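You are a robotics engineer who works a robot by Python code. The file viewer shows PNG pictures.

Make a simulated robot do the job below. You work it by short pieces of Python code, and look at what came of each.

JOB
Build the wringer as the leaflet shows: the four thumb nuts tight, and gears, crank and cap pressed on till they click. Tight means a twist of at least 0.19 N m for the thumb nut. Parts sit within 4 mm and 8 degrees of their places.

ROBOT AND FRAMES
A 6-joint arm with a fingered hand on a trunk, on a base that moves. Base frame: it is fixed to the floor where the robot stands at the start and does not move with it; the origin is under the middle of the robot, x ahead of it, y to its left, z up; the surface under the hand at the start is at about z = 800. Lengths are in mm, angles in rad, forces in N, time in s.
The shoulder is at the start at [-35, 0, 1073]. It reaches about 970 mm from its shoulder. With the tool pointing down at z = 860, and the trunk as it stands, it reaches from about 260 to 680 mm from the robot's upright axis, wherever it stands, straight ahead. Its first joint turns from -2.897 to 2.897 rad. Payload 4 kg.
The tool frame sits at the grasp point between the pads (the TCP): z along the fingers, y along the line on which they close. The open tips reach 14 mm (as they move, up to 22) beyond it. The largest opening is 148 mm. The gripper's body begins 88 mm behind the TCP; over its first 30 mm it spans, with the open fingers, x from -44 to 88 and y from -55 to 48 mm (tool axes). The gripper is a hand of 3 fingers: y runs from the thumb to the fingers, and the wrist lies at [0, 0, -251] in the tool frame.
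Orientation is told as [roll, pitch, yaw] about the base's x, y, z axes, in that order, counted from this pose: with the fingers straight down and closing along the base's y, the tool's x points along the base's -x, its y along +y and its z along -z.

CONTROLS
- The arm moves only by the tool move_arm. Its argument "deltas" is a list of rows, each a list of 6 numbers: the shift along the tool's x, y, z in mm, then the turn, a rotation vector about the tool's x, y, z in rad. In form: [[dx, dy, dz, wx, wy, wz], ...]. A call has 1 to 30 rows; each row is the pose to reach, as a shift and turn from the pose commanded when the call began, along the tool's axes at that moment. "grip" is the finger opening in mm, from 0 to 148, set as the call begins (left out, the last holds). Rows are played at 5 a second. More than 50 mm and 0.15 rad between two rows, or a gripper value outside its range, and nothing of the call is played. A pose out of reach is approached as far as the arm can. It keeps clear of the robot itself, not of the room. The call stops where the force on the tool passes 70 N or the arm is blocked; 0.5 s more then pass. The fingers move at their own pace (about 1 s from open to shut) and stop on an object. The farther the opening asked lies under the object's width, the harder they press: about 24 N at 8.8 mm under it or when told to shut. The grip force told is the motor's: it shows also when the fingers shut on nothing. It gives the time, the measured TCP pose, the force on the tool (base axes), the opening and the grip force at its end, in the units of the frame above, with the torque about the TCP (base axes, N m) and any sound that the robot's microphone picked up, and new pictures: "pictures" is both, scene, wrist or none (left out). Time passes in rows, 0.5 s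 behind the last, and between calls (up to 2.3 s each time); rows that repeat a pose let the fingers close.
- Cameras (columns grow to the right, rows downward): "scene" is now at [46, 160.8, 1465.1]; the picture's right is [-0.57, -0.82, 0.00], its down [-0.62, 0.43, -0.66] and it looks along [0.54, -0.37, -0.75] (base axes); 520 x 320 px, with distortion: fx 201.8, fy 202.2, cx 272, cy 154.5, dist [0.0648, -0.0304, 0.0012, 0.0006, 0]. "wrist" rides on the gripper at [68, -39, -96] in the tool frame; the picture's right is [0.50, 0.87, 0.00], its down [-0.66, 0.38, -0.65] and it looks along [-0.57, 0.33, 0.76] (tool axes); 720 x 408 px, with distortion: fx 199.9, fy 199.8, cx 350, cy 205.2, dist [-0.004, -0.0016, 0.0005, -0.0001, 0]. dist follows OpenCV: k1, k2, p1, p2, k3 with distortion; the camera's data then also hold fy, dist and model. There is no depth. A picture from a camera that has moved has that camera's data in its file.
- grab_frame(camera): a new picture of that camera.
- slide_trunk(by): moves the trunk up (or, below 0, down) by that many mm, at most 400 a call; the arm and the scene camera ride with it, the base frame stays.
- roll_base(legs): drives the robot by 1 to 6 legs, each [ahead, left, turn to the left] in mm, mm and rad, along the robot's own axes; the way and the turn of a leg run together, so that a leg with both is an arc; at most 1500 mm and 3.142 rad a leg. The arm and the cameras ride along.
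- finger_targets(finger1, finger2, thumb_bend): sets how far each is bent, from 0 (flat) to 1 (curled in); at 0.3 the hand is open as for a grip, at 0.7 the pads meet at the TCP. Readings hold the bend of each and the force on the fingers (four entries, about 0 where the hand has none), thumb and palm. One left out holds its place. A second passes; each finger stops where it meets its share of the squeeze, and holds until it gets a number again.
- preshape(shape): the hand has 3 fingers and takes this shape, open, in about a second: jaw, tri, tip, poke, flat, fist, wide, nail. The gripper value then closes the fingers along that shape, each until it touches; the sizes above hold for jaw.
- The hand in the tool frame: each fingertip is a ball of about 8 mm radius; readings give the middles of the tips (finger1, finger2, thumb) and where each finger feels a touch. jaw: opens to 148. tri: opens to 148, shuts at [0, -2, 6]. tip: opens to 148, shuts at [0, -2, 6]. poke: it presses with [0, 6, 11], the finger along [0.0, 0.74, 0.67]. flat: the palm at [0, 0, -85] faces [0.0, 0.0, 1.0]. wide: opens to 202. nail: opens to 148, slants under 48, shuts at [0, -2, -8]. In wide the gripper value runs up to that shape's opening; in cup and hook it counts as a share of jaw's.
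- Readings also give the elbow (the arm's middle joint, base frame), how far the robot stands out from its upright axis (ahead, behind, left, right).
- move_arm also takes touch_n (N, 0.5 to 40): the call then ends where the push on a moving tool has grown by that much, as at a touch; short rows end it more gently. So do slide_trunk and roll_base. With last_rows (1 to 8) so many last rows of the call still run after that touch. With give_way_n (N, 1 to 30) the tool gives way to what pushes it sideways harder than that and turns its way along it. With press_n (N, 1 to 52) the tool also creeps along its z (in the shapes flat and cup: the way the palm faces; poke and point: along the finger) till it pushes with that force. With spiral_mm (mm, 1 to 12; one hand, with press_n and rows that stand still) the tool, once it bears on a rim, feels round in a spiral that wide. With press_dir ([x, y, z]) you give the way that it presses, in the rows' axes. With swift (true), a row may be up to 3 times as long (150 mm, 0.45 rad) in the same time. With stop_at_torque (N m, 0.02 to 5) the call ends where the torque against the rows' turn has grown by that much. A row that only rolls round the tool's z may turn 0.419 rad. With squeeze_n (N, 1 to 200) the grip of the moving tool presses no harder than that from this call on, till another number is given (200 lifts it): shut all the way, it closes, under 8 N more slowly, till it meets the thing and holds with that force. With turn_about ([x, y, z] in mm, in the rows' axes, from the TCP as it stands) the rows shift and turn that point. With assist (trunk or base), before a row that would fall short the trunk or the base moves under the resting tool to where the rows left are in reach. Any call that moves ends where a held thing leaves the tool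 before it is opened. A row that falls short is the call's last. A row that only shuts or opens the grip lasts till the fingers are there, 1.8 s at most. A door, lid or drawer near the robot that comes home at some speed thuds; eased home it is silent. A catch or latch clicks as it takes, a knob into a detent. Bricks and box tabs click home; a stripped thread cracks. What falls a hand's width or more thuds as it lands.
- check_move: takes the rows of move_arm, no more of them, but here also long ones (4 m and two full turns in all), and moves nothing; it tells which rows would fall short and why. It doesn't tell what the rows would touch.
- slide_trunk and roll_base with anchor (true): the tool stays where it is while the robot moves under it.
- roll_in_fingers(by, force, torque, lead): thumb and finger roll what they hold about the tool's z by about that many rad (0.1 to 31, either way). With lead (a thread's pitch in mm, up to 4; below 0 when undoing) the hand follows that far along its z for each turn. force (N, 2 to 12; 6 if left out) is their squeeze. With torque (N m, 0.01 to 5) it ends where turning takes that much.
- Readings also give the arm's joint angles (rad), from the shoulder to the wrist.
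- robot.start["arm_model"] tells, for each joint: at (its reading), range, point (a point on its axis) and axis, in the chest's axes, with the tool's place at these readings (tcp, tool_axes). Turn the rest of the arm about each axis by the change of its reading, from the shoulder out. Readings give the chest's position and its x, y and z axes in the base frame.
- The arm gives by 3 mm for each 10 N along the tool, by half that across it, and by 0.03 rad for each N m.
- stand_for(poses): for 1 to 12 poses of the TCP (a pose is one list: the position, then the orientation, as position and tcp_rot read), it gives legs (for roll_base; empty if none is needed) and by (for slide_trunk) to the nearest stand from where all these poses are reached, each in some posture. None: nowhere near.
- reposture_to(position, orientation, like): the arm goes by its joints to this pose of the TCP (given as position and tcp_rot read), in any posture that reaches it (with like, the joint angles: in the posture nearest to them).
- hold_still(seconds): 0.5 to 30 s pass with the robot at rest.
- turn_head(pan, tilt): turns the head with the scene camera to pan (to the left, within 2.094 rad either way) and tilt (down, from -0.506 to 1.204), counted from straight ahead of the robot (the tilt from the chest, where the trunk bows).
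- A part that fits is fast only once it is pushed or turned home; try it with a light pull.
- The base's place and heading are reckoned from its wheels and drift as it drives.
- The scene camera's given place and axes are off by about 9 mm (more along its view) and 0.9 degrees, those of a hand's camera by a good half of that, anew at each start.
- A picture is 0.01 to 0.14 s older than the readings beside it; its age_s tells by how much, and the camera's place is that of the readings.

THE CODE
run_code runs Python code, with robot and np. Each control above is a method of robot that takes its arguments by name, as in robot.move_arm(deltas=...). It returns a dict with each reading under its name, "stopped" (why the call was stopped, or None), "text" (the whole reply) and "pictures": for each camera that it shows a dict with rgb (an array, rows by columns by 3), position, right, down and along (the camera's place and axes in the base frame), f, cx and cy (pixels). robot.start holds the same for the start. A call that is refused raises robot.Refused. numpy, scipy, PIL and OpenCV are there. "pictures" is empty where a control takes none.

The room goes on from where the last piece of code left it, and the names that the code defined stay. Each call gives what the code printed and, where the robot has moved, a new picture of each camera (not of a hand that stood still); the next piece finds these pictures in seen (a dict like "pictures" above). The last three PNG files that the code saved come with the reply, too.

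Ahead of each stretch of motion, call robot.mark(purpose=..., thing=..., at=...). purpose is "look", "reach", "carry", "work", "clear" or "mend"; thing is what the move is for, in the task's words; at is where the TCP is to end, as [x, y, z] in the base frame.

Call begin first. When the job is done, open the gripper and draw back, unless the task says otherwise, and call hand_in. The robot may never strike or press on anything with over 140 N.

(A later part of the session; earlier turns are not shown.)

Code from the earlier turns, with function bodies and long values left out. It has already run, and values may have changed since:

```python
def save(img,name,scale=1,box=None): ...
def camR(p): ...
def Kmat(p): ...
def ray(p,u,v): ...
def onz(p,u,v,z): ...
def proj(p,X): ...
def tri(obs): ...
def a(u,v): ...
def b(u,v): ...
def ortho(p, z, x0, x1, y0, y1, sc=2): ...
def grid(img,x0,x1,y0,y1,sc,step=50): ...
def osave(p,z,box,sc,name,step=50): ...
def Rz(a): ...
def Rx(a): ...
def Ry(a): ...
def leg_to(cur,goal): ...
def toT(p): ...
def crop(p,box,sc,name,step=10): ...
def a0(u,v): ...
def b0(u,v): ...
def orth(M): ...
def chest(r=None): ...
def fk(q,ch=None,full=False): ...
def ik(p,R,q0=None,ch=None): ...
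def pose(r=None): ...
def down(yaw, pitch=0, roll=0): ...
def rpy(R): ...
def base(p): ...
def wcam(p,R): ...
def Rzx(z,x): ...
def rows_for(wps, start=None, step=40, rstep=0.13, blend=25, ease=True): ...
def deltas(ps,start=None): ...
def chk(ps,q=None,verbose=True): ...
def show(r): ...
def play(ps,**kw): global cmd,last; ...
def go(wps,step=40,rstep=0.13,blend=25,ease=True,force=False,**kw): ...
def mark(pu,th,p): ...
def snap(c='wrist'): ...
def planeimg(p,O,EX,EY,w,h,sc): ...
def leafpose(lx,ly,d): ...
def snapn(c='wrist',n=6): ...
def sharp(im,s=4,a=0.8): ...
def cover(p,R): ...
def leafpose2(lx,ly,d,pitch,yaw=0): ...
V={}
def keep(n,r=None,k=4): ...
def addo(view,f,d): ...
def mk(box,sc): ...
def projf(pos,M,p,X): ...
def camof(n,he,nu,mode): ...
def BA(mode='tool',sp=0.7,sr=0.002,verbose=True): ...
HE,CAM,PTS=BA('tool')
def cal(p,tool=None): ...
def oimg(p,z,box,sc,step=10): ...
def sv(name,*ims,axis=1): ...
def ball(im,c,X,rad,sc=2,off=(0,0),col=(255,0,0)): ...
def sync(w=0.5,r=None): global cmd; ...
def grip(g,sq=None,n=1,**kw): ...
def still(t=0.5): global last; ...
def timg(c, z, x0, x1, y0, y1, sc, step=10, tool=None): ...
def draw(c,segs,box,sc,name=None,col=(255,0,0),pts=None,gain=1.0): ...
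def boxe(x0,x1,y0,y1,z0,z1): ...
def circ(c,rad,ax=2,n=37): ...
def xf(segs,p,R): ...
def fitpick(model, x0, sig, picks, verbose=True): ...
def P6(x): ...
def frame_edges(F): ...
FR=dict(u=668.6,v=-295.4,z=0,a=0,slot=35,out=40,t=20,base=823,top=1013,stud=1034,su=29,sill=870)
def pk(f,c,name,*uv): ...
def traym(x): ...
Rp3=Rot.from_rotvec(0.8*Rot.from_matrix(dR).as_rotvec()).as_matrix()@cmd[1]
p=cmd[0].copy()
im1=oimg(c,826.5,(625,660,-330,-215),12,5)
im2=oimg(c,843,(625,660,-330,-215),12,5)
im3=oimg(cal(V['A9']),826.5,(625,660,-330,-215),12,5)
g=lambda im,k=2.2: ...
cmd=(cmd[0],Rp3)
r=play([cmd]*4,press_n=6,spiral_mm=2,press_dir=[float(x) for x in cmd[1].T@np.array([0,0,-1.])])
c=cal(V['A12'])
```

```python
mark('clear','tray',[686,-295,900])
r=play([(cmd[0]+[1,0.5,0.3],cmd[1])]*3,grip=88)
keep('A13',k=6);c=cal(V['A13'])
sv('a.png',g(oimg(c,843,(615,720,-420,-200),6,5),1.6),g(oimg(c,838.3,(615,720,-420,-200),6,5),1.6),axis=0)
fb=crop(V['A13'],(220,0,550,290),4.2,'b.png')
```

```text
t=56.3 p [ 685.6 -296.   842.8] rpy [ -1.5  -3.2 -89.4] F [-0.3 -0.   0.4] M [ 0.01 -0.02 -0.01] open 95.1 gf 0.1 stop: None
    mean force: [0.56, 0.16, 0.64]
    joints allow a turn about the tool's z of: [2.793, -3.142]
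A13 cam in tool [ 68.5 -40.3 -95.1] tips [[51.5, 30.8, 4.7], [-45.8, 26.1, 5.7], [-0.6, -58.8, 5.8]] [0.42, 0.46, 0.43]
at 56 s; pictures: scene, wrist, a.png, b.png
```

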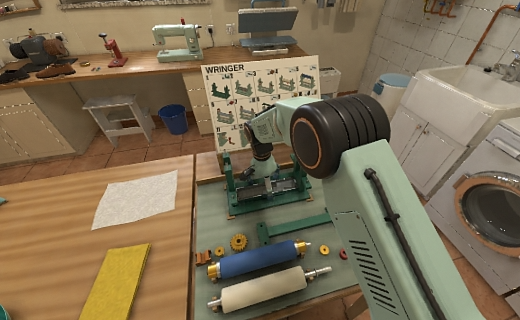

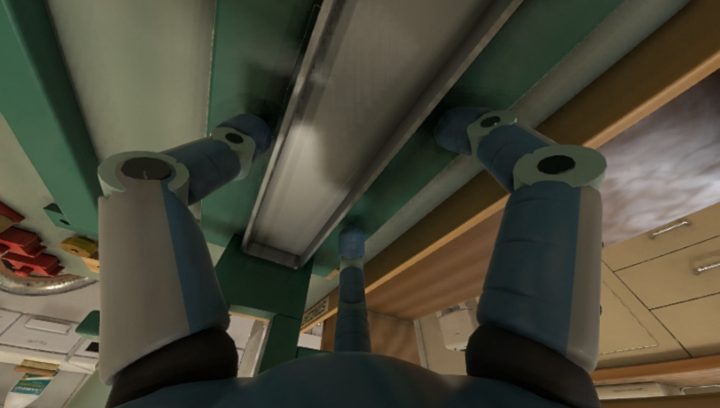

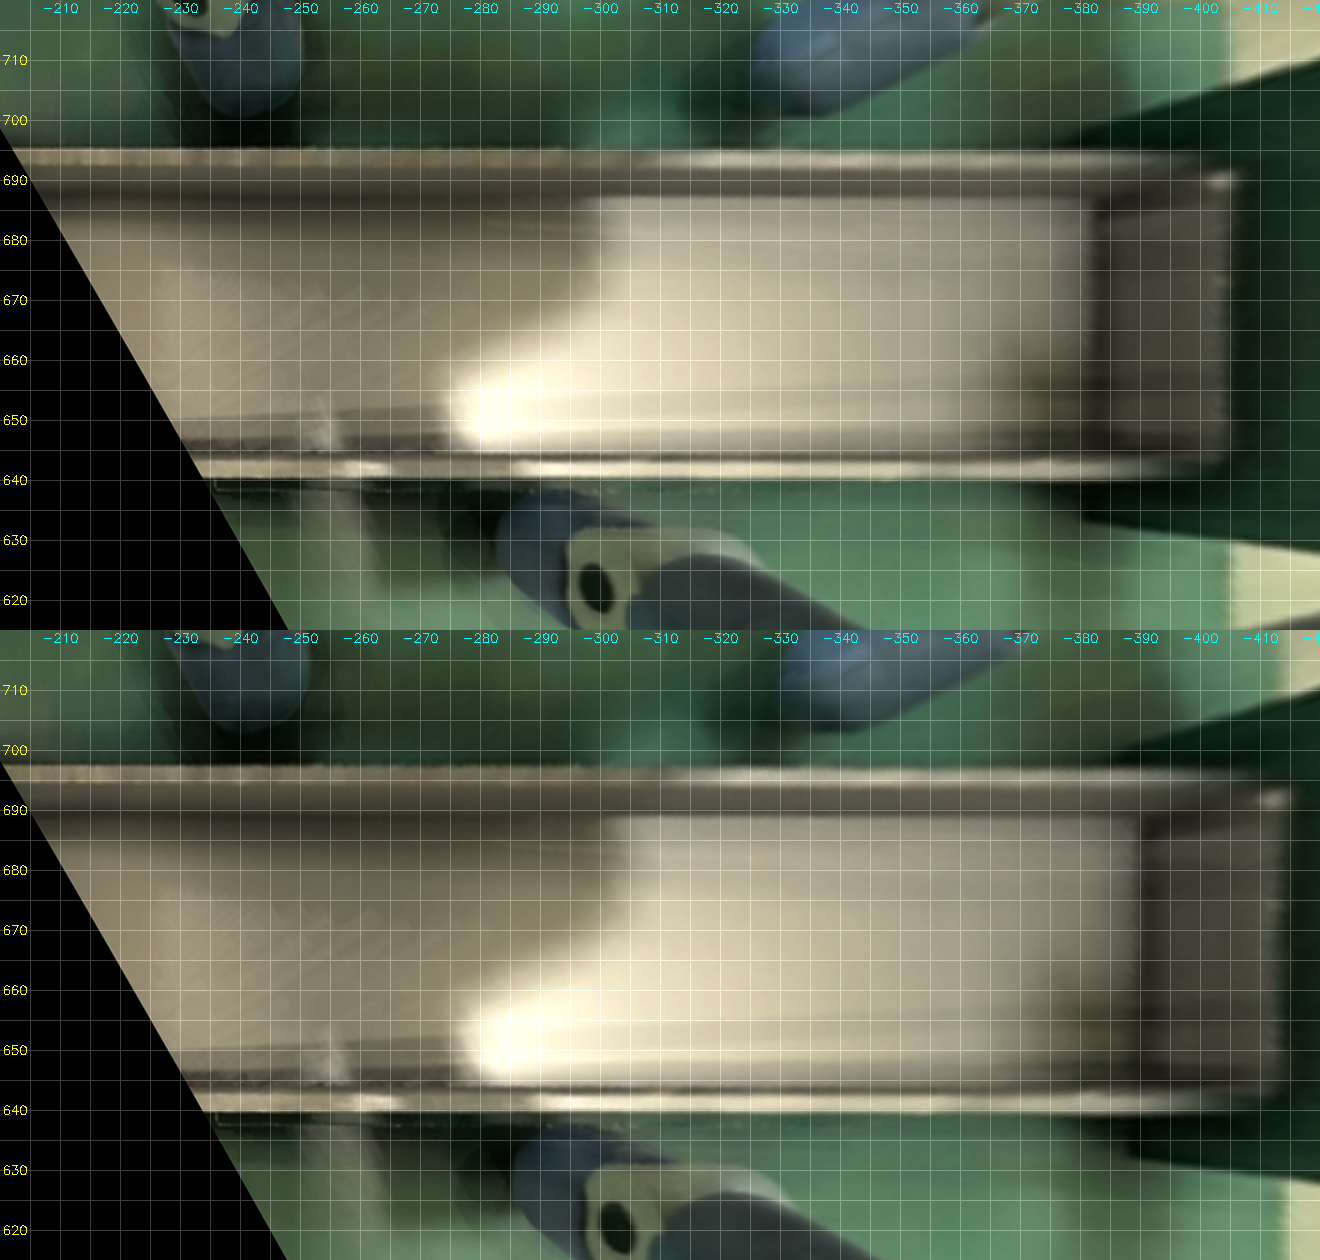

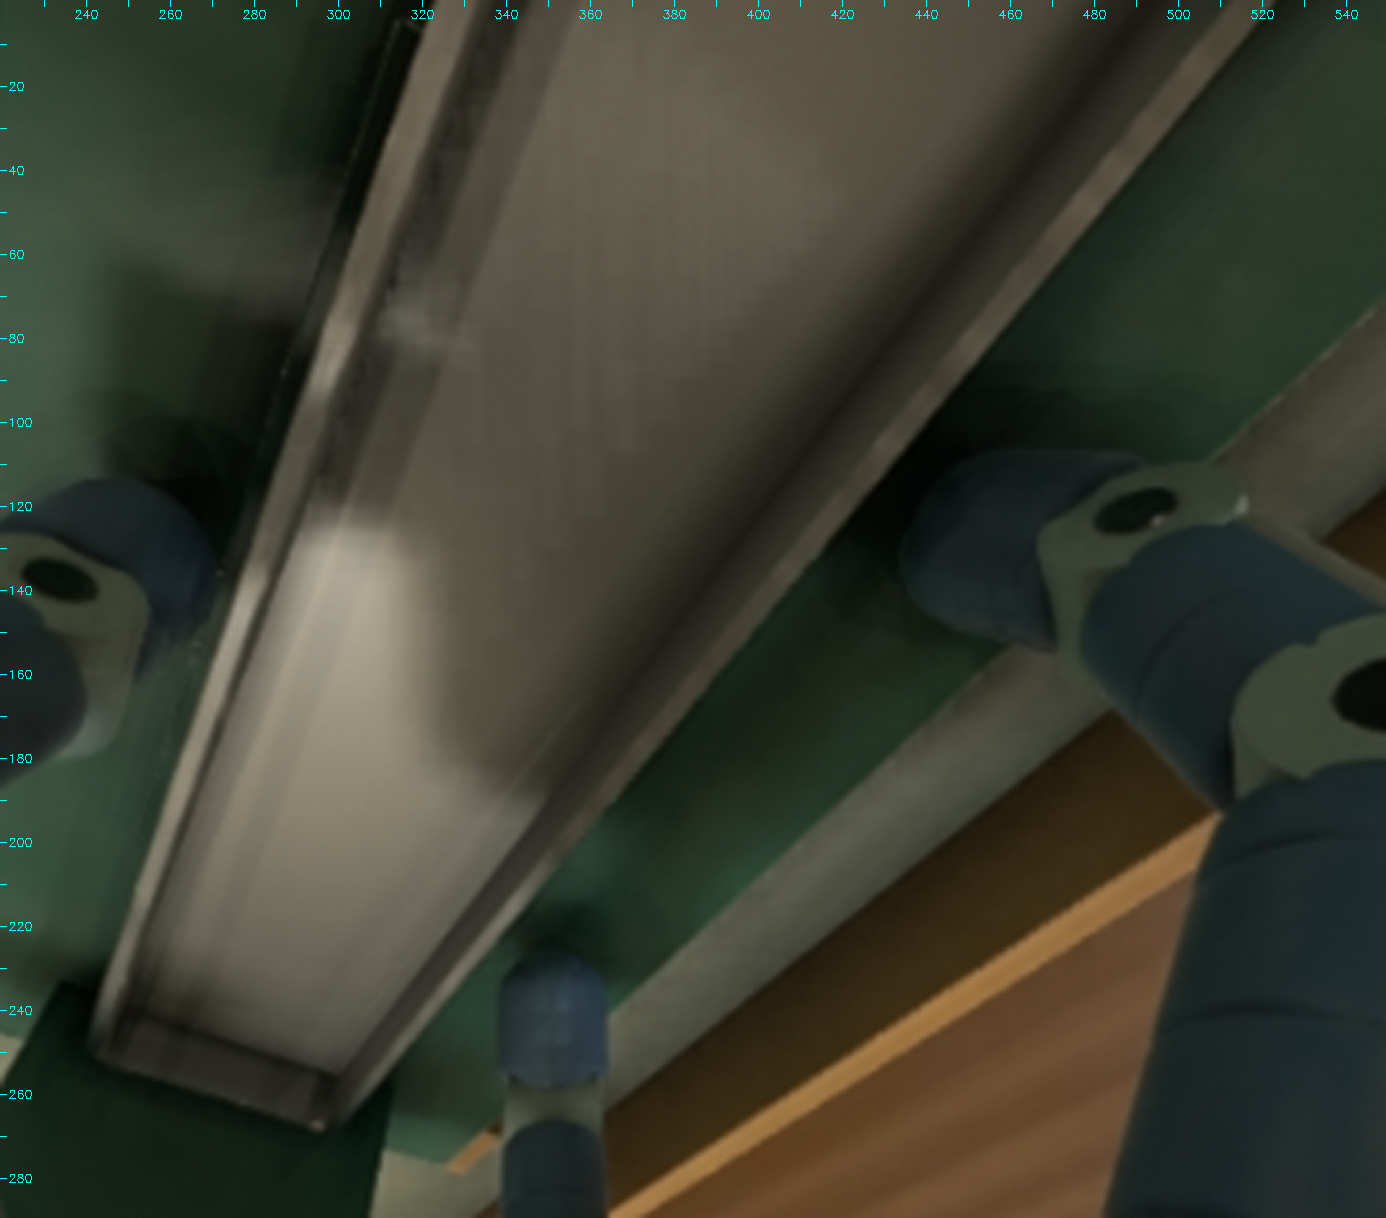

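```python
cT=cal(V['A2'],(np.zeros(3),np.eye(3)))
def onpl(c,u,v,n,d):
    n=np.array(n,float);r_=ray(c,u,v);o=np.array(c['position']);return o+r_*(d-n@o)/(n@r_)
for b,pip,dip in[(.3,(157,170),(178,113)),(.385,(133,170),(205.5,125.5)),(.445,(144,168),(233.5,137.5)),(.48,(158,169),(248,144))]:
    print(b,onpl(cT,*pip,(1,0,0),11).round(1),onpl(cT,*dip,(1,0,0),9.5).round(1))
n1=np.array([.5,-.866,0]);e1=np.array([.866,.5,0])
for b,pip,dip in[(.3,(545,165),(517,109)),(.38,(556,164),(501,115)),(.44,(543,164),(478,123)),(.52,(516,167),(451,135)),(.63,(484,178),(420,156))]:
    P=onpl(cT,*pip,n1,11);D=onpl(cT,*dip,n1,9.5);print(b,(P@e1).round(1),P[2].round(1),(D@e1).round(1),D[2].round(1))
for n in('A3','A4','A5','A7','A8','A9'): V[n]['c']=cal(V[n])
sv('a.png',oimg(cal(V['A3']),834.5,(400,520,-130,-20),6),oimg(CAM['W2'],834.5,(400,520,-130,-20),6))
f3=crop(V['A3'],(230,200,330,320),10,'b.png')
f2=crop(V['A2'],(280,165,360,260),12,'c.png')
```

```text
0.3 [ 11.  -64.5 -48.8] [  9.5 -77.3 -17.1]
0.385 [ 11.  -67.9 -51.5] [  9.5 -68.  -17.3]
0.445 [ 11.  -66.8 -49.6] [  9.5 -58.  -17. ]
0.48 [ 11.  -64.5 -48.3] [  9.5 -52.4 -17. ]
0.3 65.3 -49.8 76.9 -17.7
0.38 67.1 -50.8 72.2 -16.7
0.44 65.3 -49.2 65.0 -14.7
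0.52 60.5 -46.6 54.9 -13.8
0.63 52.5 -45.9 40.5 -18.0
at 56 s; pictures: a.png, b.png, c.png
```

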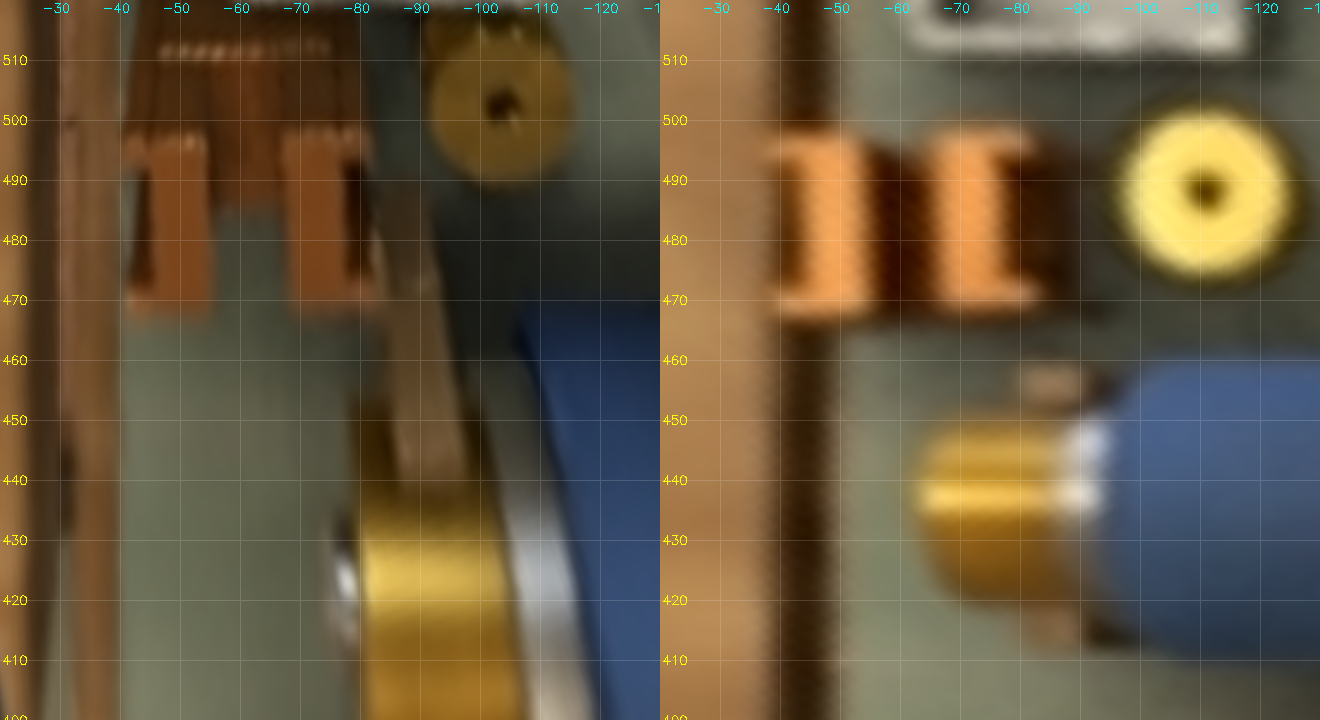

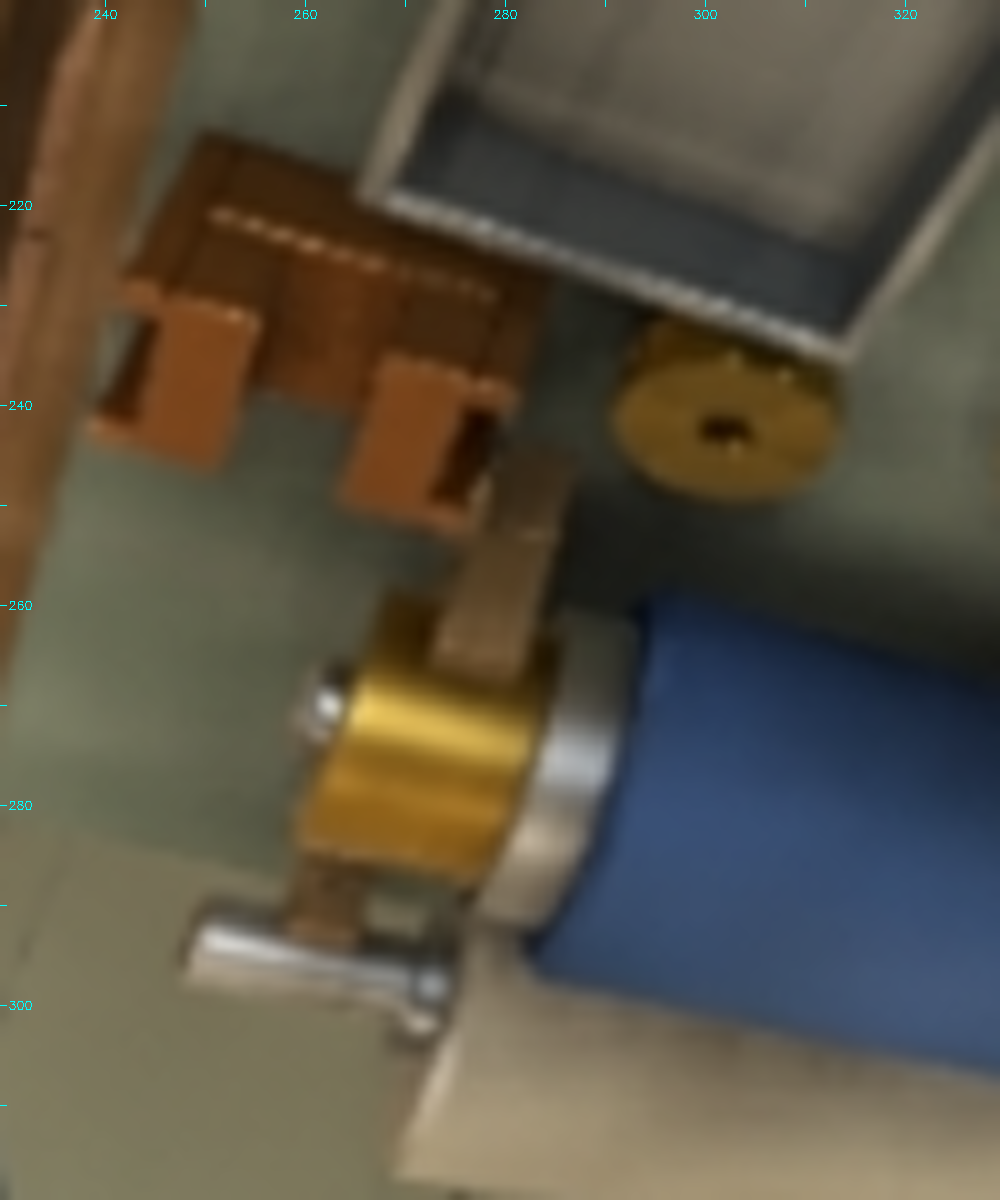

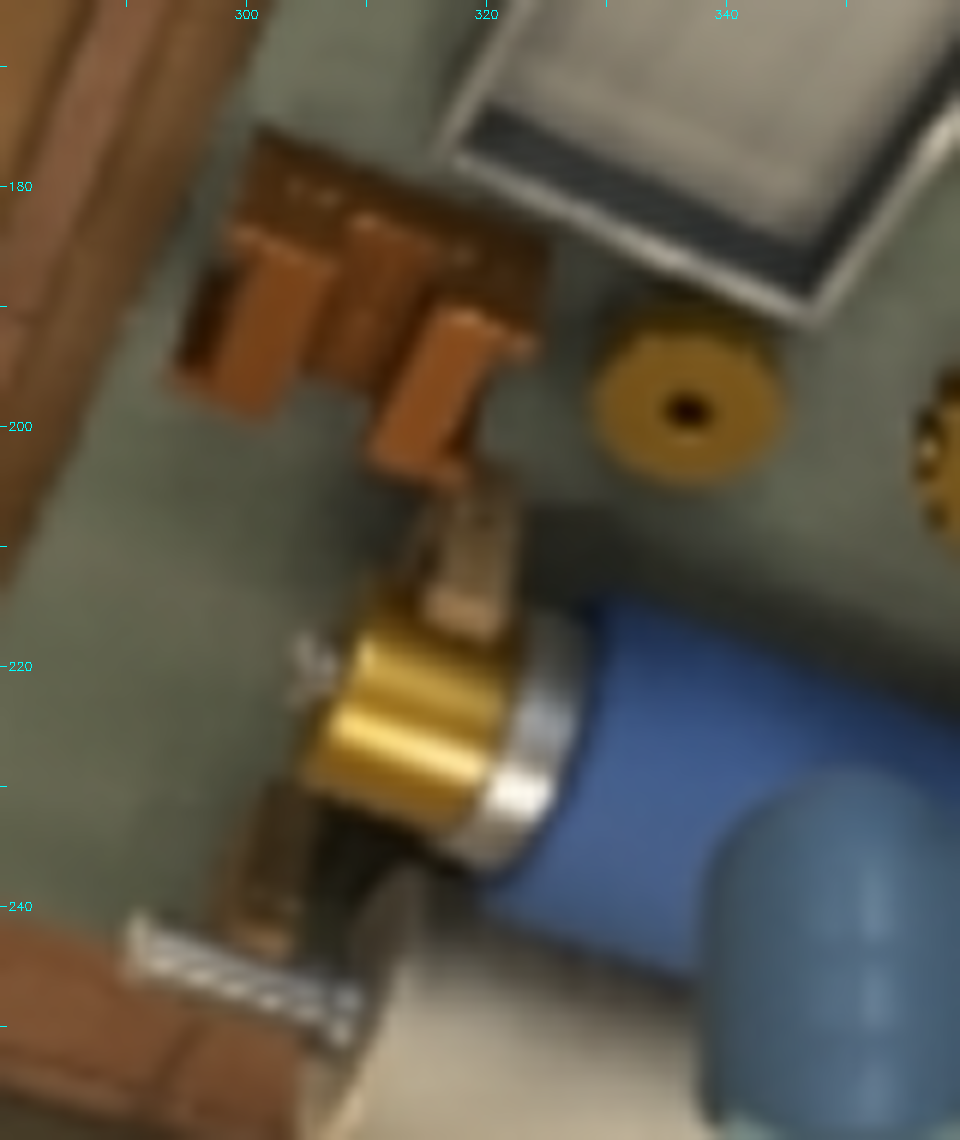

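```python
cmd=pose()
mark('reach','bearing block',[496.3,-61.2,834.5])
Rg=down(-88.7)
r=go([(np.array([683,-296,895.]),down(-89.5)),(np.array([520,-280,915.]),down(-89)),(np.array([500,-90,915.]),Rg),(np.array([496.3,-61.2,872.]),Rg)],blend=45,ease=True,grip=88)
sync(.5)
keep('B1');c=cal(V['B1'])
sv('a.png',oimg(c,834.5,(420,530,-130,-20),10,5))
f3=crop(V['B1'],(220,40,480,280),5,'b.png')
```

```text
rows 13 ik err 0.0 margins [2.17 1.37 0.59 2.71 1.06 2.23] qend [-0.69  0.51  0.    1.75 -0.16  0.76  0.77]
t=59.4 p [495.  -59.2 872.7] rpy [ -0.1  -0.2 -88.7] F [-0.3  0.3  0.6] M [ 0.01 -0.04  0.01] open 88.5 gf 0.0 stop: None
    joints allow a turn about the tool's z of: [2.094, -3.665]
B1 cam in tool [ 67.3 -39.7 -94.7] tips [[45.1, 26.4, 5.9], [-45.0, 27.7, 5.3], [0.2, -52.3, 6.1]] [0.46, 0.46, 0.46]
at 59 s; pictures: scene, wrist, a.png, b.png
```

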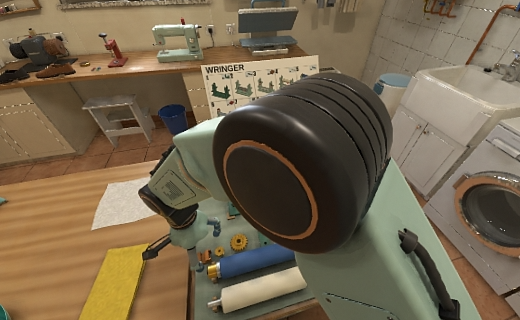

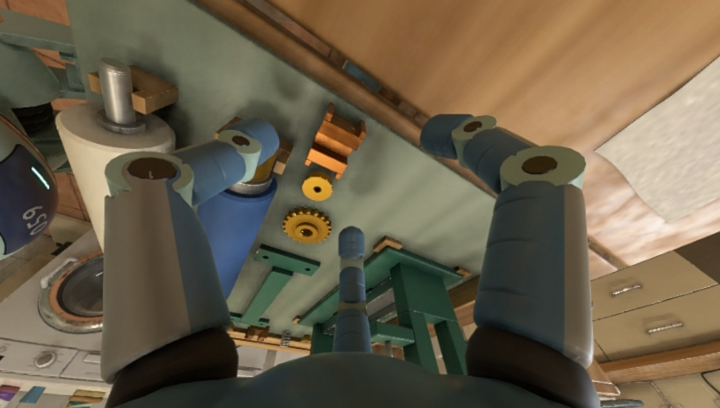

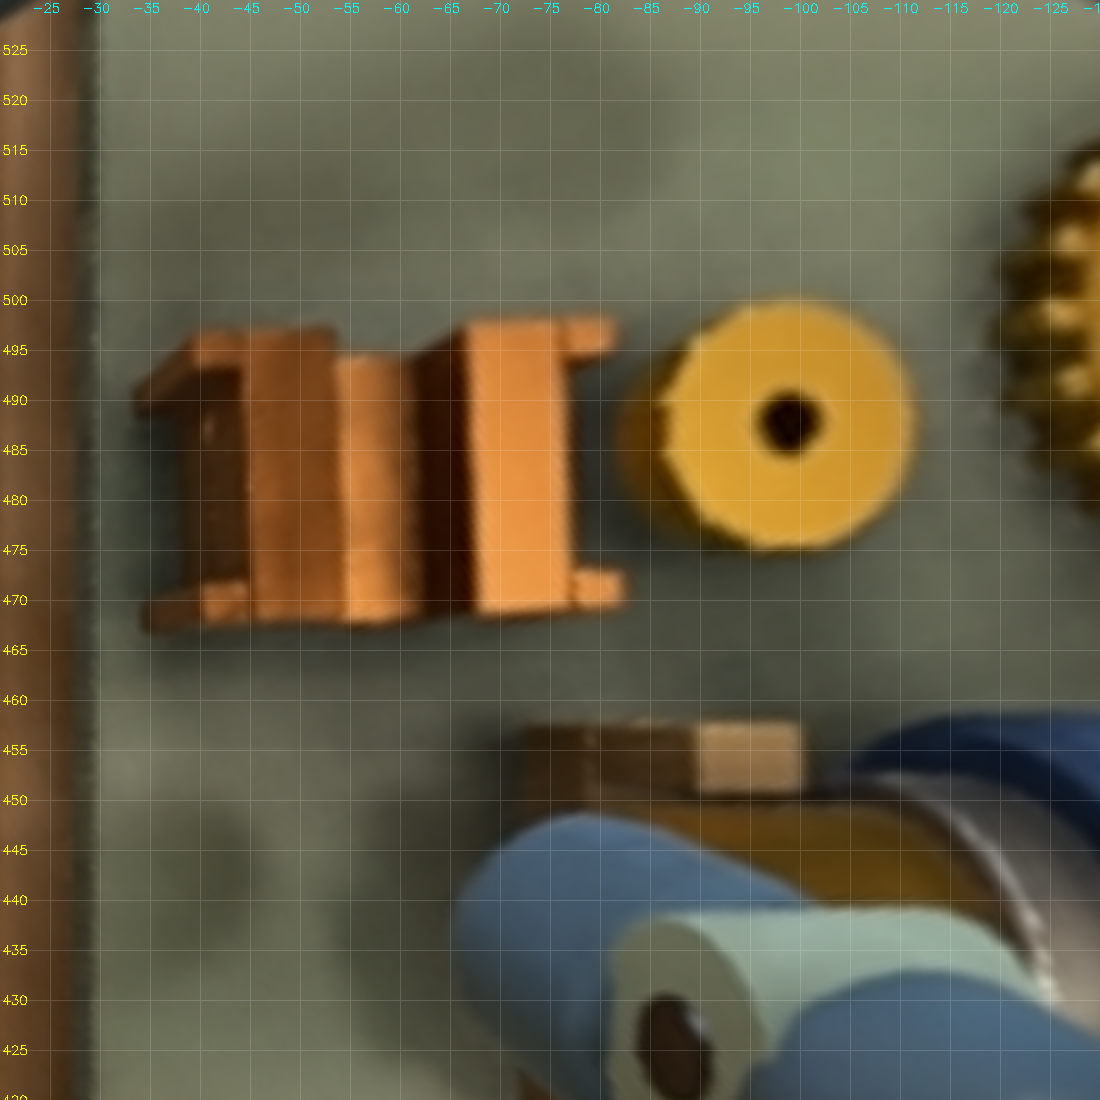

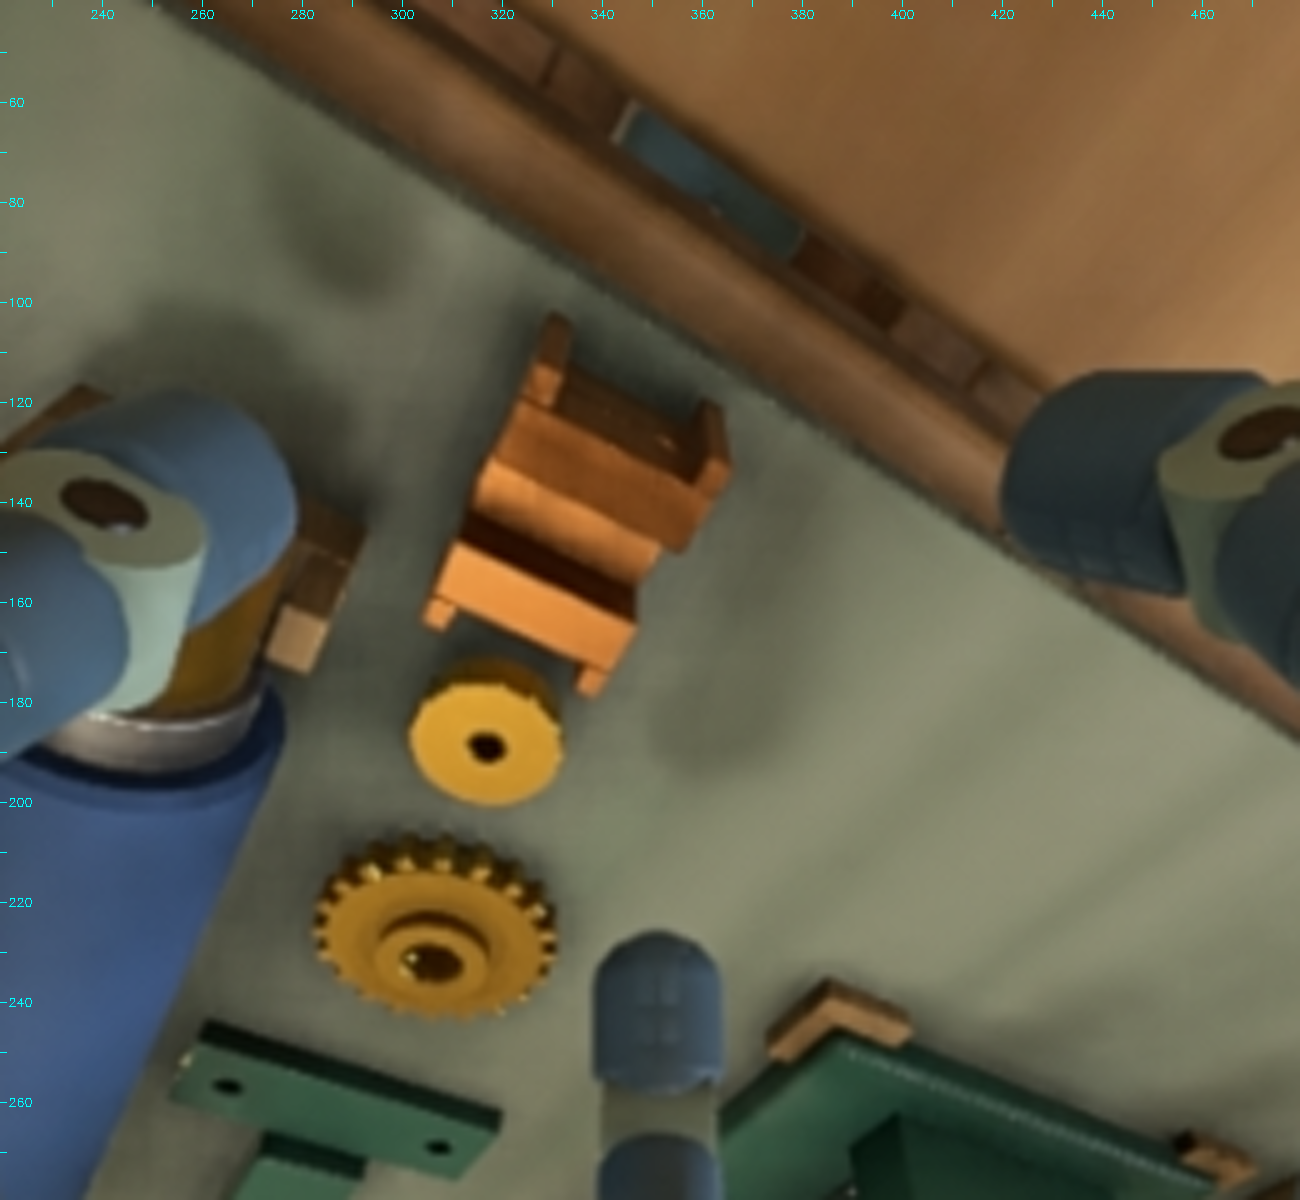

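```python
addo('B1',f3,dict(nut1=(486,746),gearY=(432,963),bLN=(228,1086),bLF=(438,1147)))
Rg=down(-88.1)
r=go([(np.array([496.7,-60.4,850.]),Rg),(np.array([496.9,-60.4,834.5]),Rg)],step=10,grip=61)
print(r['fingertips'])
r=grip(0,10,8)
keep('B2')
f3=crop(V['B2'],(230,80,450,280),5,'b.png')
```

```text
rows 5 ik err 0.0 margins [2.17 1.48 0.81 2.69 1.26 2.23] qend [-0.68  0.58  0.    1.75 -0.17  0.68  0.77]
t=60.9 p [497.5 -60.3 833.7] rpy [ -0.1  -0.1 -88.1] F [ 0.6 -0.1 -1. ] M [-0.04  0.    0.  ] open 60.8 gf 0.1 stop: None
    joints allow a turn about the tool's z of: [2.094, -3.665]
[[33.3, 19.6, 6.5], [-32.9, 19.6, 5.6], [-0.4, -38.8, 5.5]]
t=64.2 p [496.3 -60.  835.1] rpy [ -0.2  -0.2 -88.1] F [1.7 0.3 4.1] M [-0.03  0.12  0.02] open 24.9 gf 10.2 stop: None
    mean force: [0.27, 0.06, 1.11]
    touch: [-, -, [0.6, -30.1, 10.5]]
    joints allow a turn about the tool's z of: [2.094, -3.665]
   tips [[6.7, 2.8, 5.7], [-5.6, 2.5, 4.4], [-0.2, -30.1, 5.2]] ff [0.0, 0.1, 0.0, 0.1, 11.8, 0.0] [0.71, 0.71, 0.57]
B2 cam in tool [ 67.5 -38.1 -96.8] tips [[6.7, 2.8, 5.7], [-5.6, 2.5, 4.4], [-0.2, -30.1, 5.2]] [0.71, 0.71, 0.57]
at 64 s; pictures: scene, wrist, b.png
```

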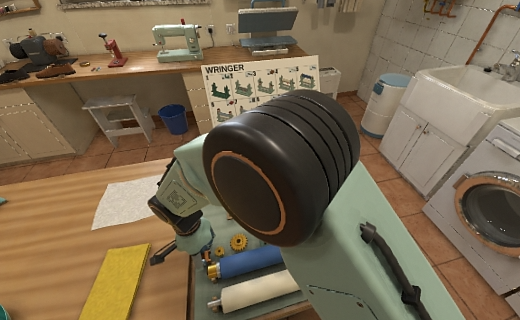

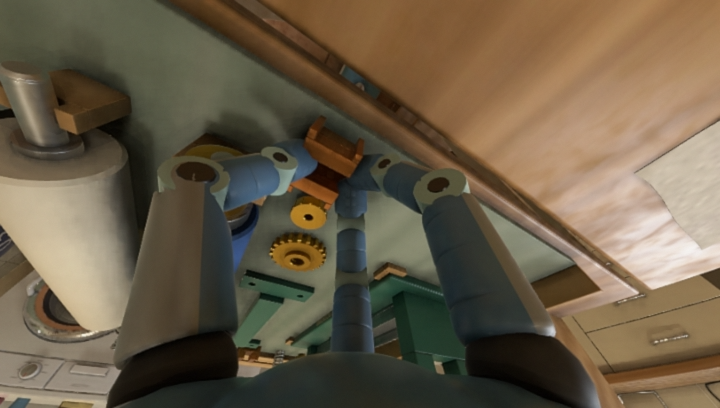

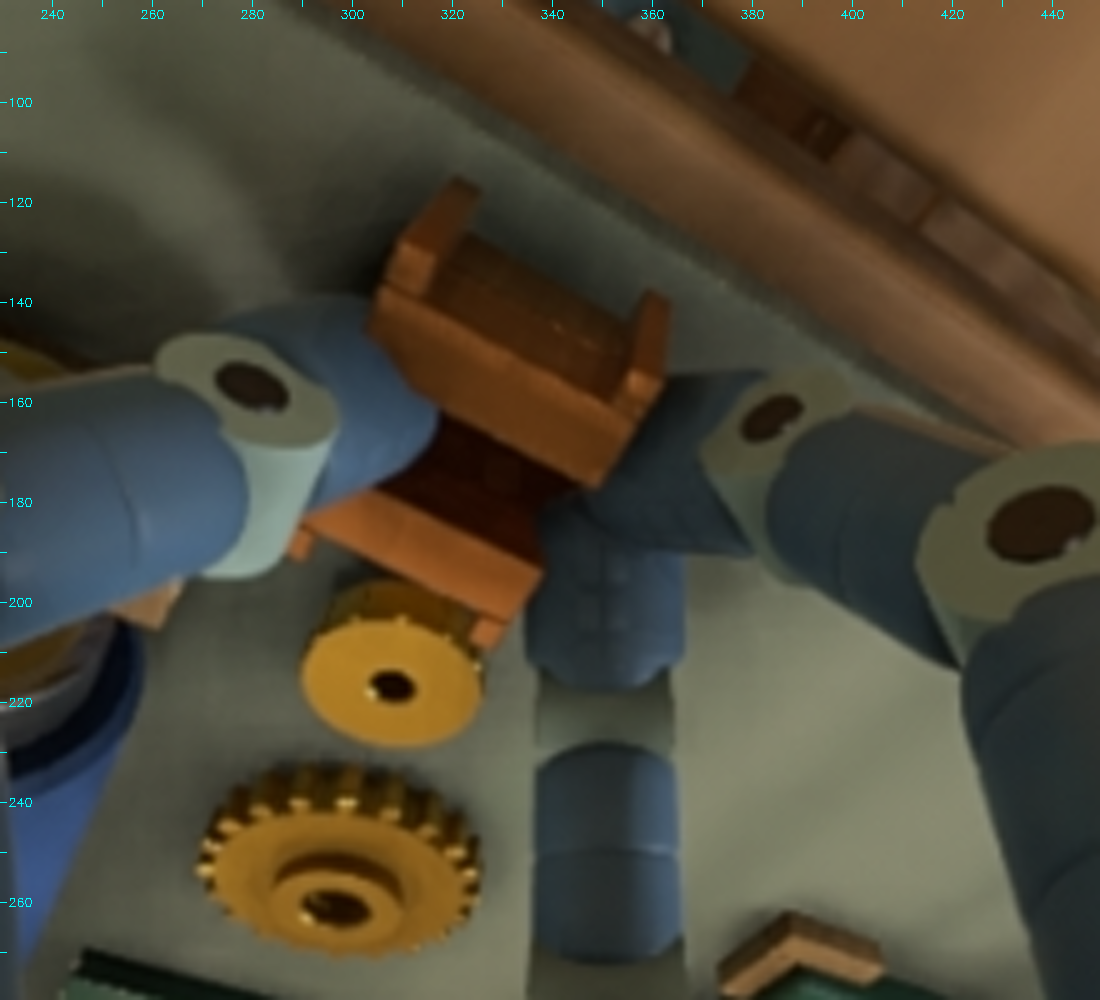

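```python
def blockm(x,tool,H=22.5):
    tp,tR=tool;p,R=P6(x);T=lambda *q:tp+(np.array(q,float)@R.T+p)@tR.T
    d={}
    for sx,nx in((1,'p'),(-1,'m')):
        for sy,ny in((1,'f'),(-1,'t')):
            for z,nz in((0,''),(H,'b')):
                d[nx+ny+'o'+nz]=T((21*sx,14.5*sy,z))[0];d[nx+ny+'i'+nz]=T((21*sx,10.9*sy,z))[0];d[nx+ny+'g'+nz]=T((6.75*sx,14.5*sy,z))[0]
    e=boxe(6.75,16,-14.5,14.5,0,H)+boxe(-16,-6.75,-14.5,14.5,0,H)+boxe(-6.75,6.75,-14.5,14.5,12.5,12.5)
    for sx in(1,-1):
        for sy in(1,-1): e+=boxe(16*sx,21*sx,10.9*sy,14.5*sy,0,H)
    d['all']=[T(*s_) for s_ in e];d['c']=T((0,0,0))[0];d['b']=T((0,0,H))[0];d['R']=tR@R
    return d
def pks(f,c,d): return [(c,n,*f(*uv)[1:]) for n,uv in d.items()]
c=cal(V['B2']);tool=V['B2']['tool']
picks=pks(f3,c,dict(pto=(400,240),pti=(437,258),ptob=(457,176),ptib=(481,188),pfi=(632,368),pfo=(665,382),pfib=(650,290),pfob=(671,299),pfg=(598,488),mfg=(543,572),mfo=(497,650),mfi=(472,638),mti=(302,561)))
x=fitpick(lambda x:blockm(x,tool),[0,-14,0,0,0,0],[5,5,5,10,10,10],picks)
m=blockm(x,tool);print(m['c'],m['b'])
draw(c,m['all'],(260,100,400,230),8,'a.png',gain=1.3)
r=still()
```

```text
x [ -0.13 -17.94  -0.22  -6.75   0.93  -1.22] 
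sd [0.21 0.12 0.41 0.51 0.44 0.29] 
res [ 0.2 -0.3 -0.3 -0.1 -0.8 -0.4  0.1  0.6  0.2 -0.1 -0.2  0.5 -0.4 -0.6  0.6  0.7  0.1 -0.   0.4  0.  -0.3 -0.1 -0.5 -0.1  0.8  0.1]
[478.411 -60.764 835.39 ] [480.952 -60.355 813.037]
t=64.7 p [496.3 -60.  835.2] rpy [ -0.2  -0.2 -88.1] F [0.9 0.  4.8] M [-0.03  0.11  0.  ] open 24.4 gf 9.8 stop: None
    mean force: [1.17, 0.4, 4.51]
    touch: [-, -, [0.9, -30.8, 9.8]]
   tips [[6.7, 2.8, 5.7], [-5.6, 2.5, 4.4], [-0.2, -30.1, 5.2]] ff [0.1, 0.0, 0.0, 0.0, 11.9, 0.0] [0.71, 0.71, 0.57]
at 65 s; pictures: scene, wrist, a.png
```

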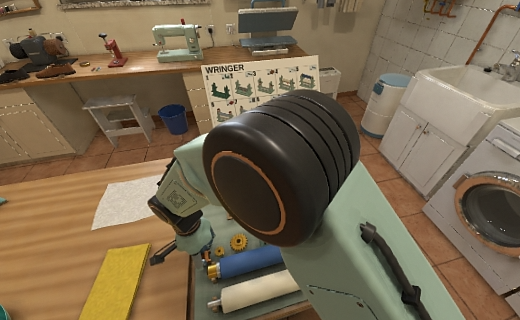

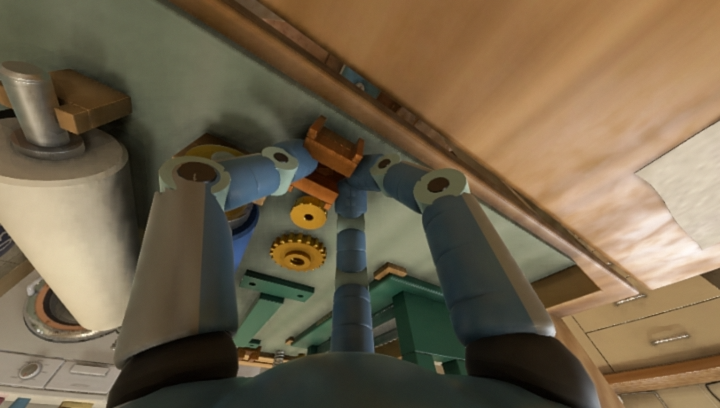

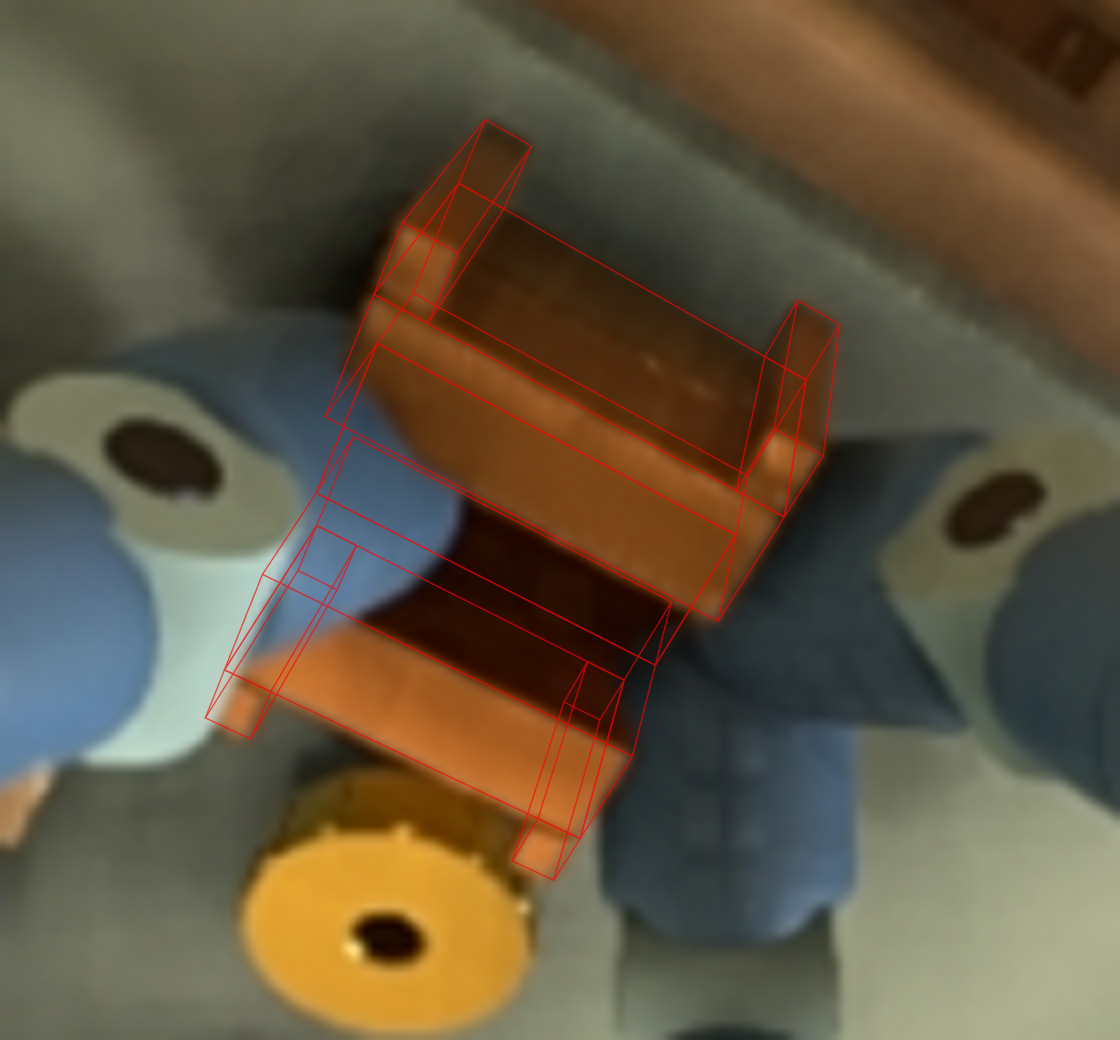

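```python
mark('carry','bearing block',[668.6,-152,1030])
r=go([(np.array([496.9,-60.4,900.]),Rg)],step=22)
print(r['fingertips'],r['finger forces'],r['bend'])
keep('B3');c=cal(V['B3']);tool=V['B3']['tool']
draw(c,blockm(x,tool)['all'],(260,100,400,230),8,'a.png',gain=1.3);f3=mk((260,100),8)
```

```text
rows 4 ik err 0.0 margins [2.17 1.5  0.82 2.7  1.19 2.24] qend [-0.7   0.47  0.    1.73 -0.15  0.82  0.75]
t=66.0 p [497.5 -60.9 898. ] rpy [  0.3   0.2 -88.1] F [-0.9 -0.7 -1.6] M [-0.02 -0.03  0.01] open 23.9 gf 10.1 stop: None
    touch: [-, -, [-0.5, -32.7, 9.6]]
    joints allow a turn about the tool's z of: [2.269, -3.665]
[[5.6, 1.7, 4.9], [-5.4, 1.5, 5.1], [-0.2, -30.1, 5.2]] [0.0, 0.1, 0.0, 0.0, 9.3, 0.0] [0.71, 0.71, 0.57]
B3 cam in tool [ 67.4 -40.  -97.1] tips [[5.6, 1.7, 4.9], [-5.4, 1.5, 5.1], [-0.2, -30.1, 5.2]] [0.71, 0.71, 0.57]
at 66 s; pictures: scene, wrist, a.png
```

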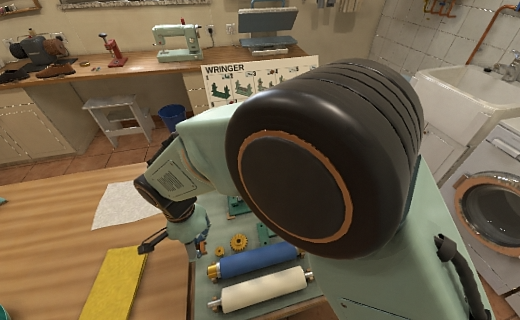

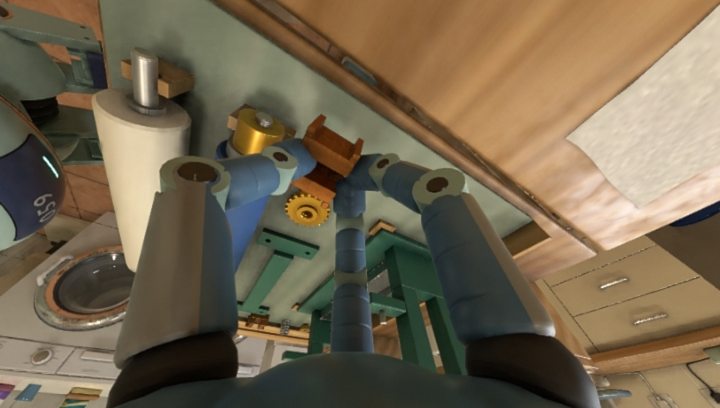

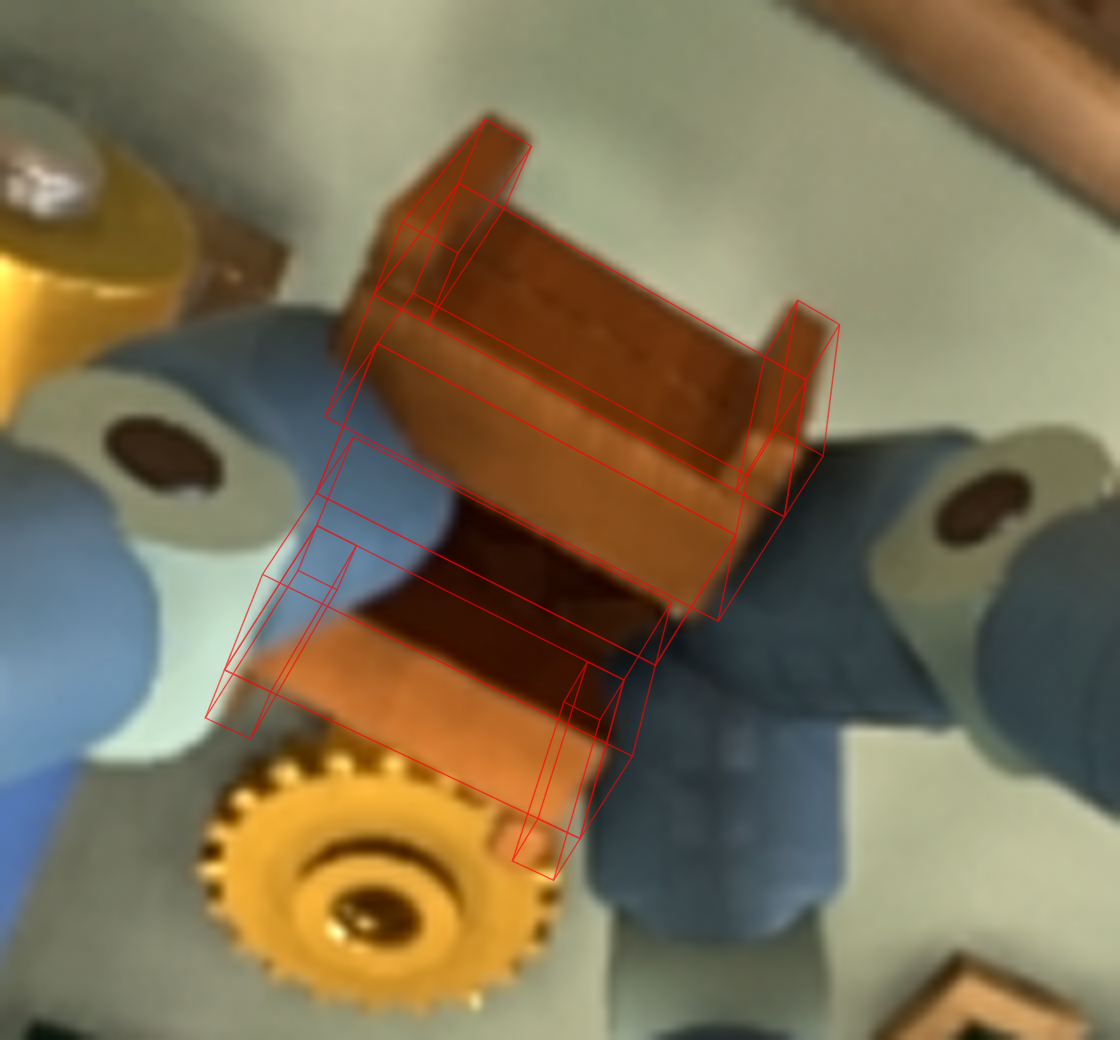

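```python
picks=pks(f3,c,dict(pto=(385,213),ptob=(490,112),ptib=(531,138),pfo=(800,448),pfib=(793,302),pfob=(830,317),pfg=(683,615),mfg=(603,748),mfo=(538,880),mfi=(497,862)))
x=fitpick(lambda x:blockm(x,tool),x,[5,5,5,10,10,10],picks)
def tool_for(pobj,Robj,x,ref=(0,0,0)):
    p,R=P6(x);Rt=Robj@R.T;return np.array(pobj,float)-Rt@(p+R@np.array(ref,float)),Rt
FR.update(top=1011.5)
T1=tool_for([668.6,-170.4,1044],down(0),x,(0,0,22.5));T2=tool_for([668.6,-170.4,1021],down(0),x,(0,0,22.5));print(T1[0],T2[0])
r=go([(np.array([520,-75,1020.]),down(-60)),(T1[0]+[-70,20,0],down(-20)),T1,T2],blend=20)
sync(.4);print(r['fingertips'],r['finger forces'],r['bend'])
keep('B4');c=cal(V['B4']);tool=V['B4']['tool']
draw(c,blockm(x,tool)['all']+frame_edges(FR),(250,70,410,250),7,'a.png',gain=1.3);f3=mk((250,70),7)
draw(c,[],(250,70,410,250),7,'b.png',gain=1.3)
```

```text
x [ -0.43 -19.37   0.44 -10.08   1.51  -1.44] 
sd [0.28 0.17 0.53 0.64 0.57 0.39] 
res [-0.5 -0.7 -0.7  0.3 -0.2  0.4 -0.2  0.2  0.  -0.3  0.6  1.   1.6  0.1  1.1  0.4 -0.4 -0.6 -0.3 -1. ]
[ 668.692 -151.248 1063.54 ] [ 668.692 -151.248 1040.54 ]
rows 14 ik err 0.0 margins [2.17 1.43 0.85 2.61 0.51 1.96] qend [-0.48  0.63  0.    0.98 -0.25  1.45 -1.03]
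t=69.2 p [ 669.1 -150.9 1039.9] rpy [-9.9 -1.7 -1.1] F [-0.7 -0.3 -1.6] M [-0.   -0.01  0.01] open 23.9 gf 9.6 stop: None
    touch: [-, -, [0.2, -31.4, 9.4]]
    joints allow a turn about the tool's z of: [4.014, -1.92]
[[5.6, 1.7, 4.9], [-5.4, 1.5, 5.1], [-0.2, -30.1, 5.2]] [0.1, 0.1, 0.0, 0.0, 9.1, 0.1] [0.71, 0.71, 0.57]
B4 cam in tool [ 68.4 -39.9 -95.9] tips [[5.6, 1.7, 4.9], [-5.4, 1.5, 5.1], [-0.2, -30.1, 5.2]] [0.71, 0.71, 0.57]
at 69 s; pictures: scene, wrist, a.png, b.png
```

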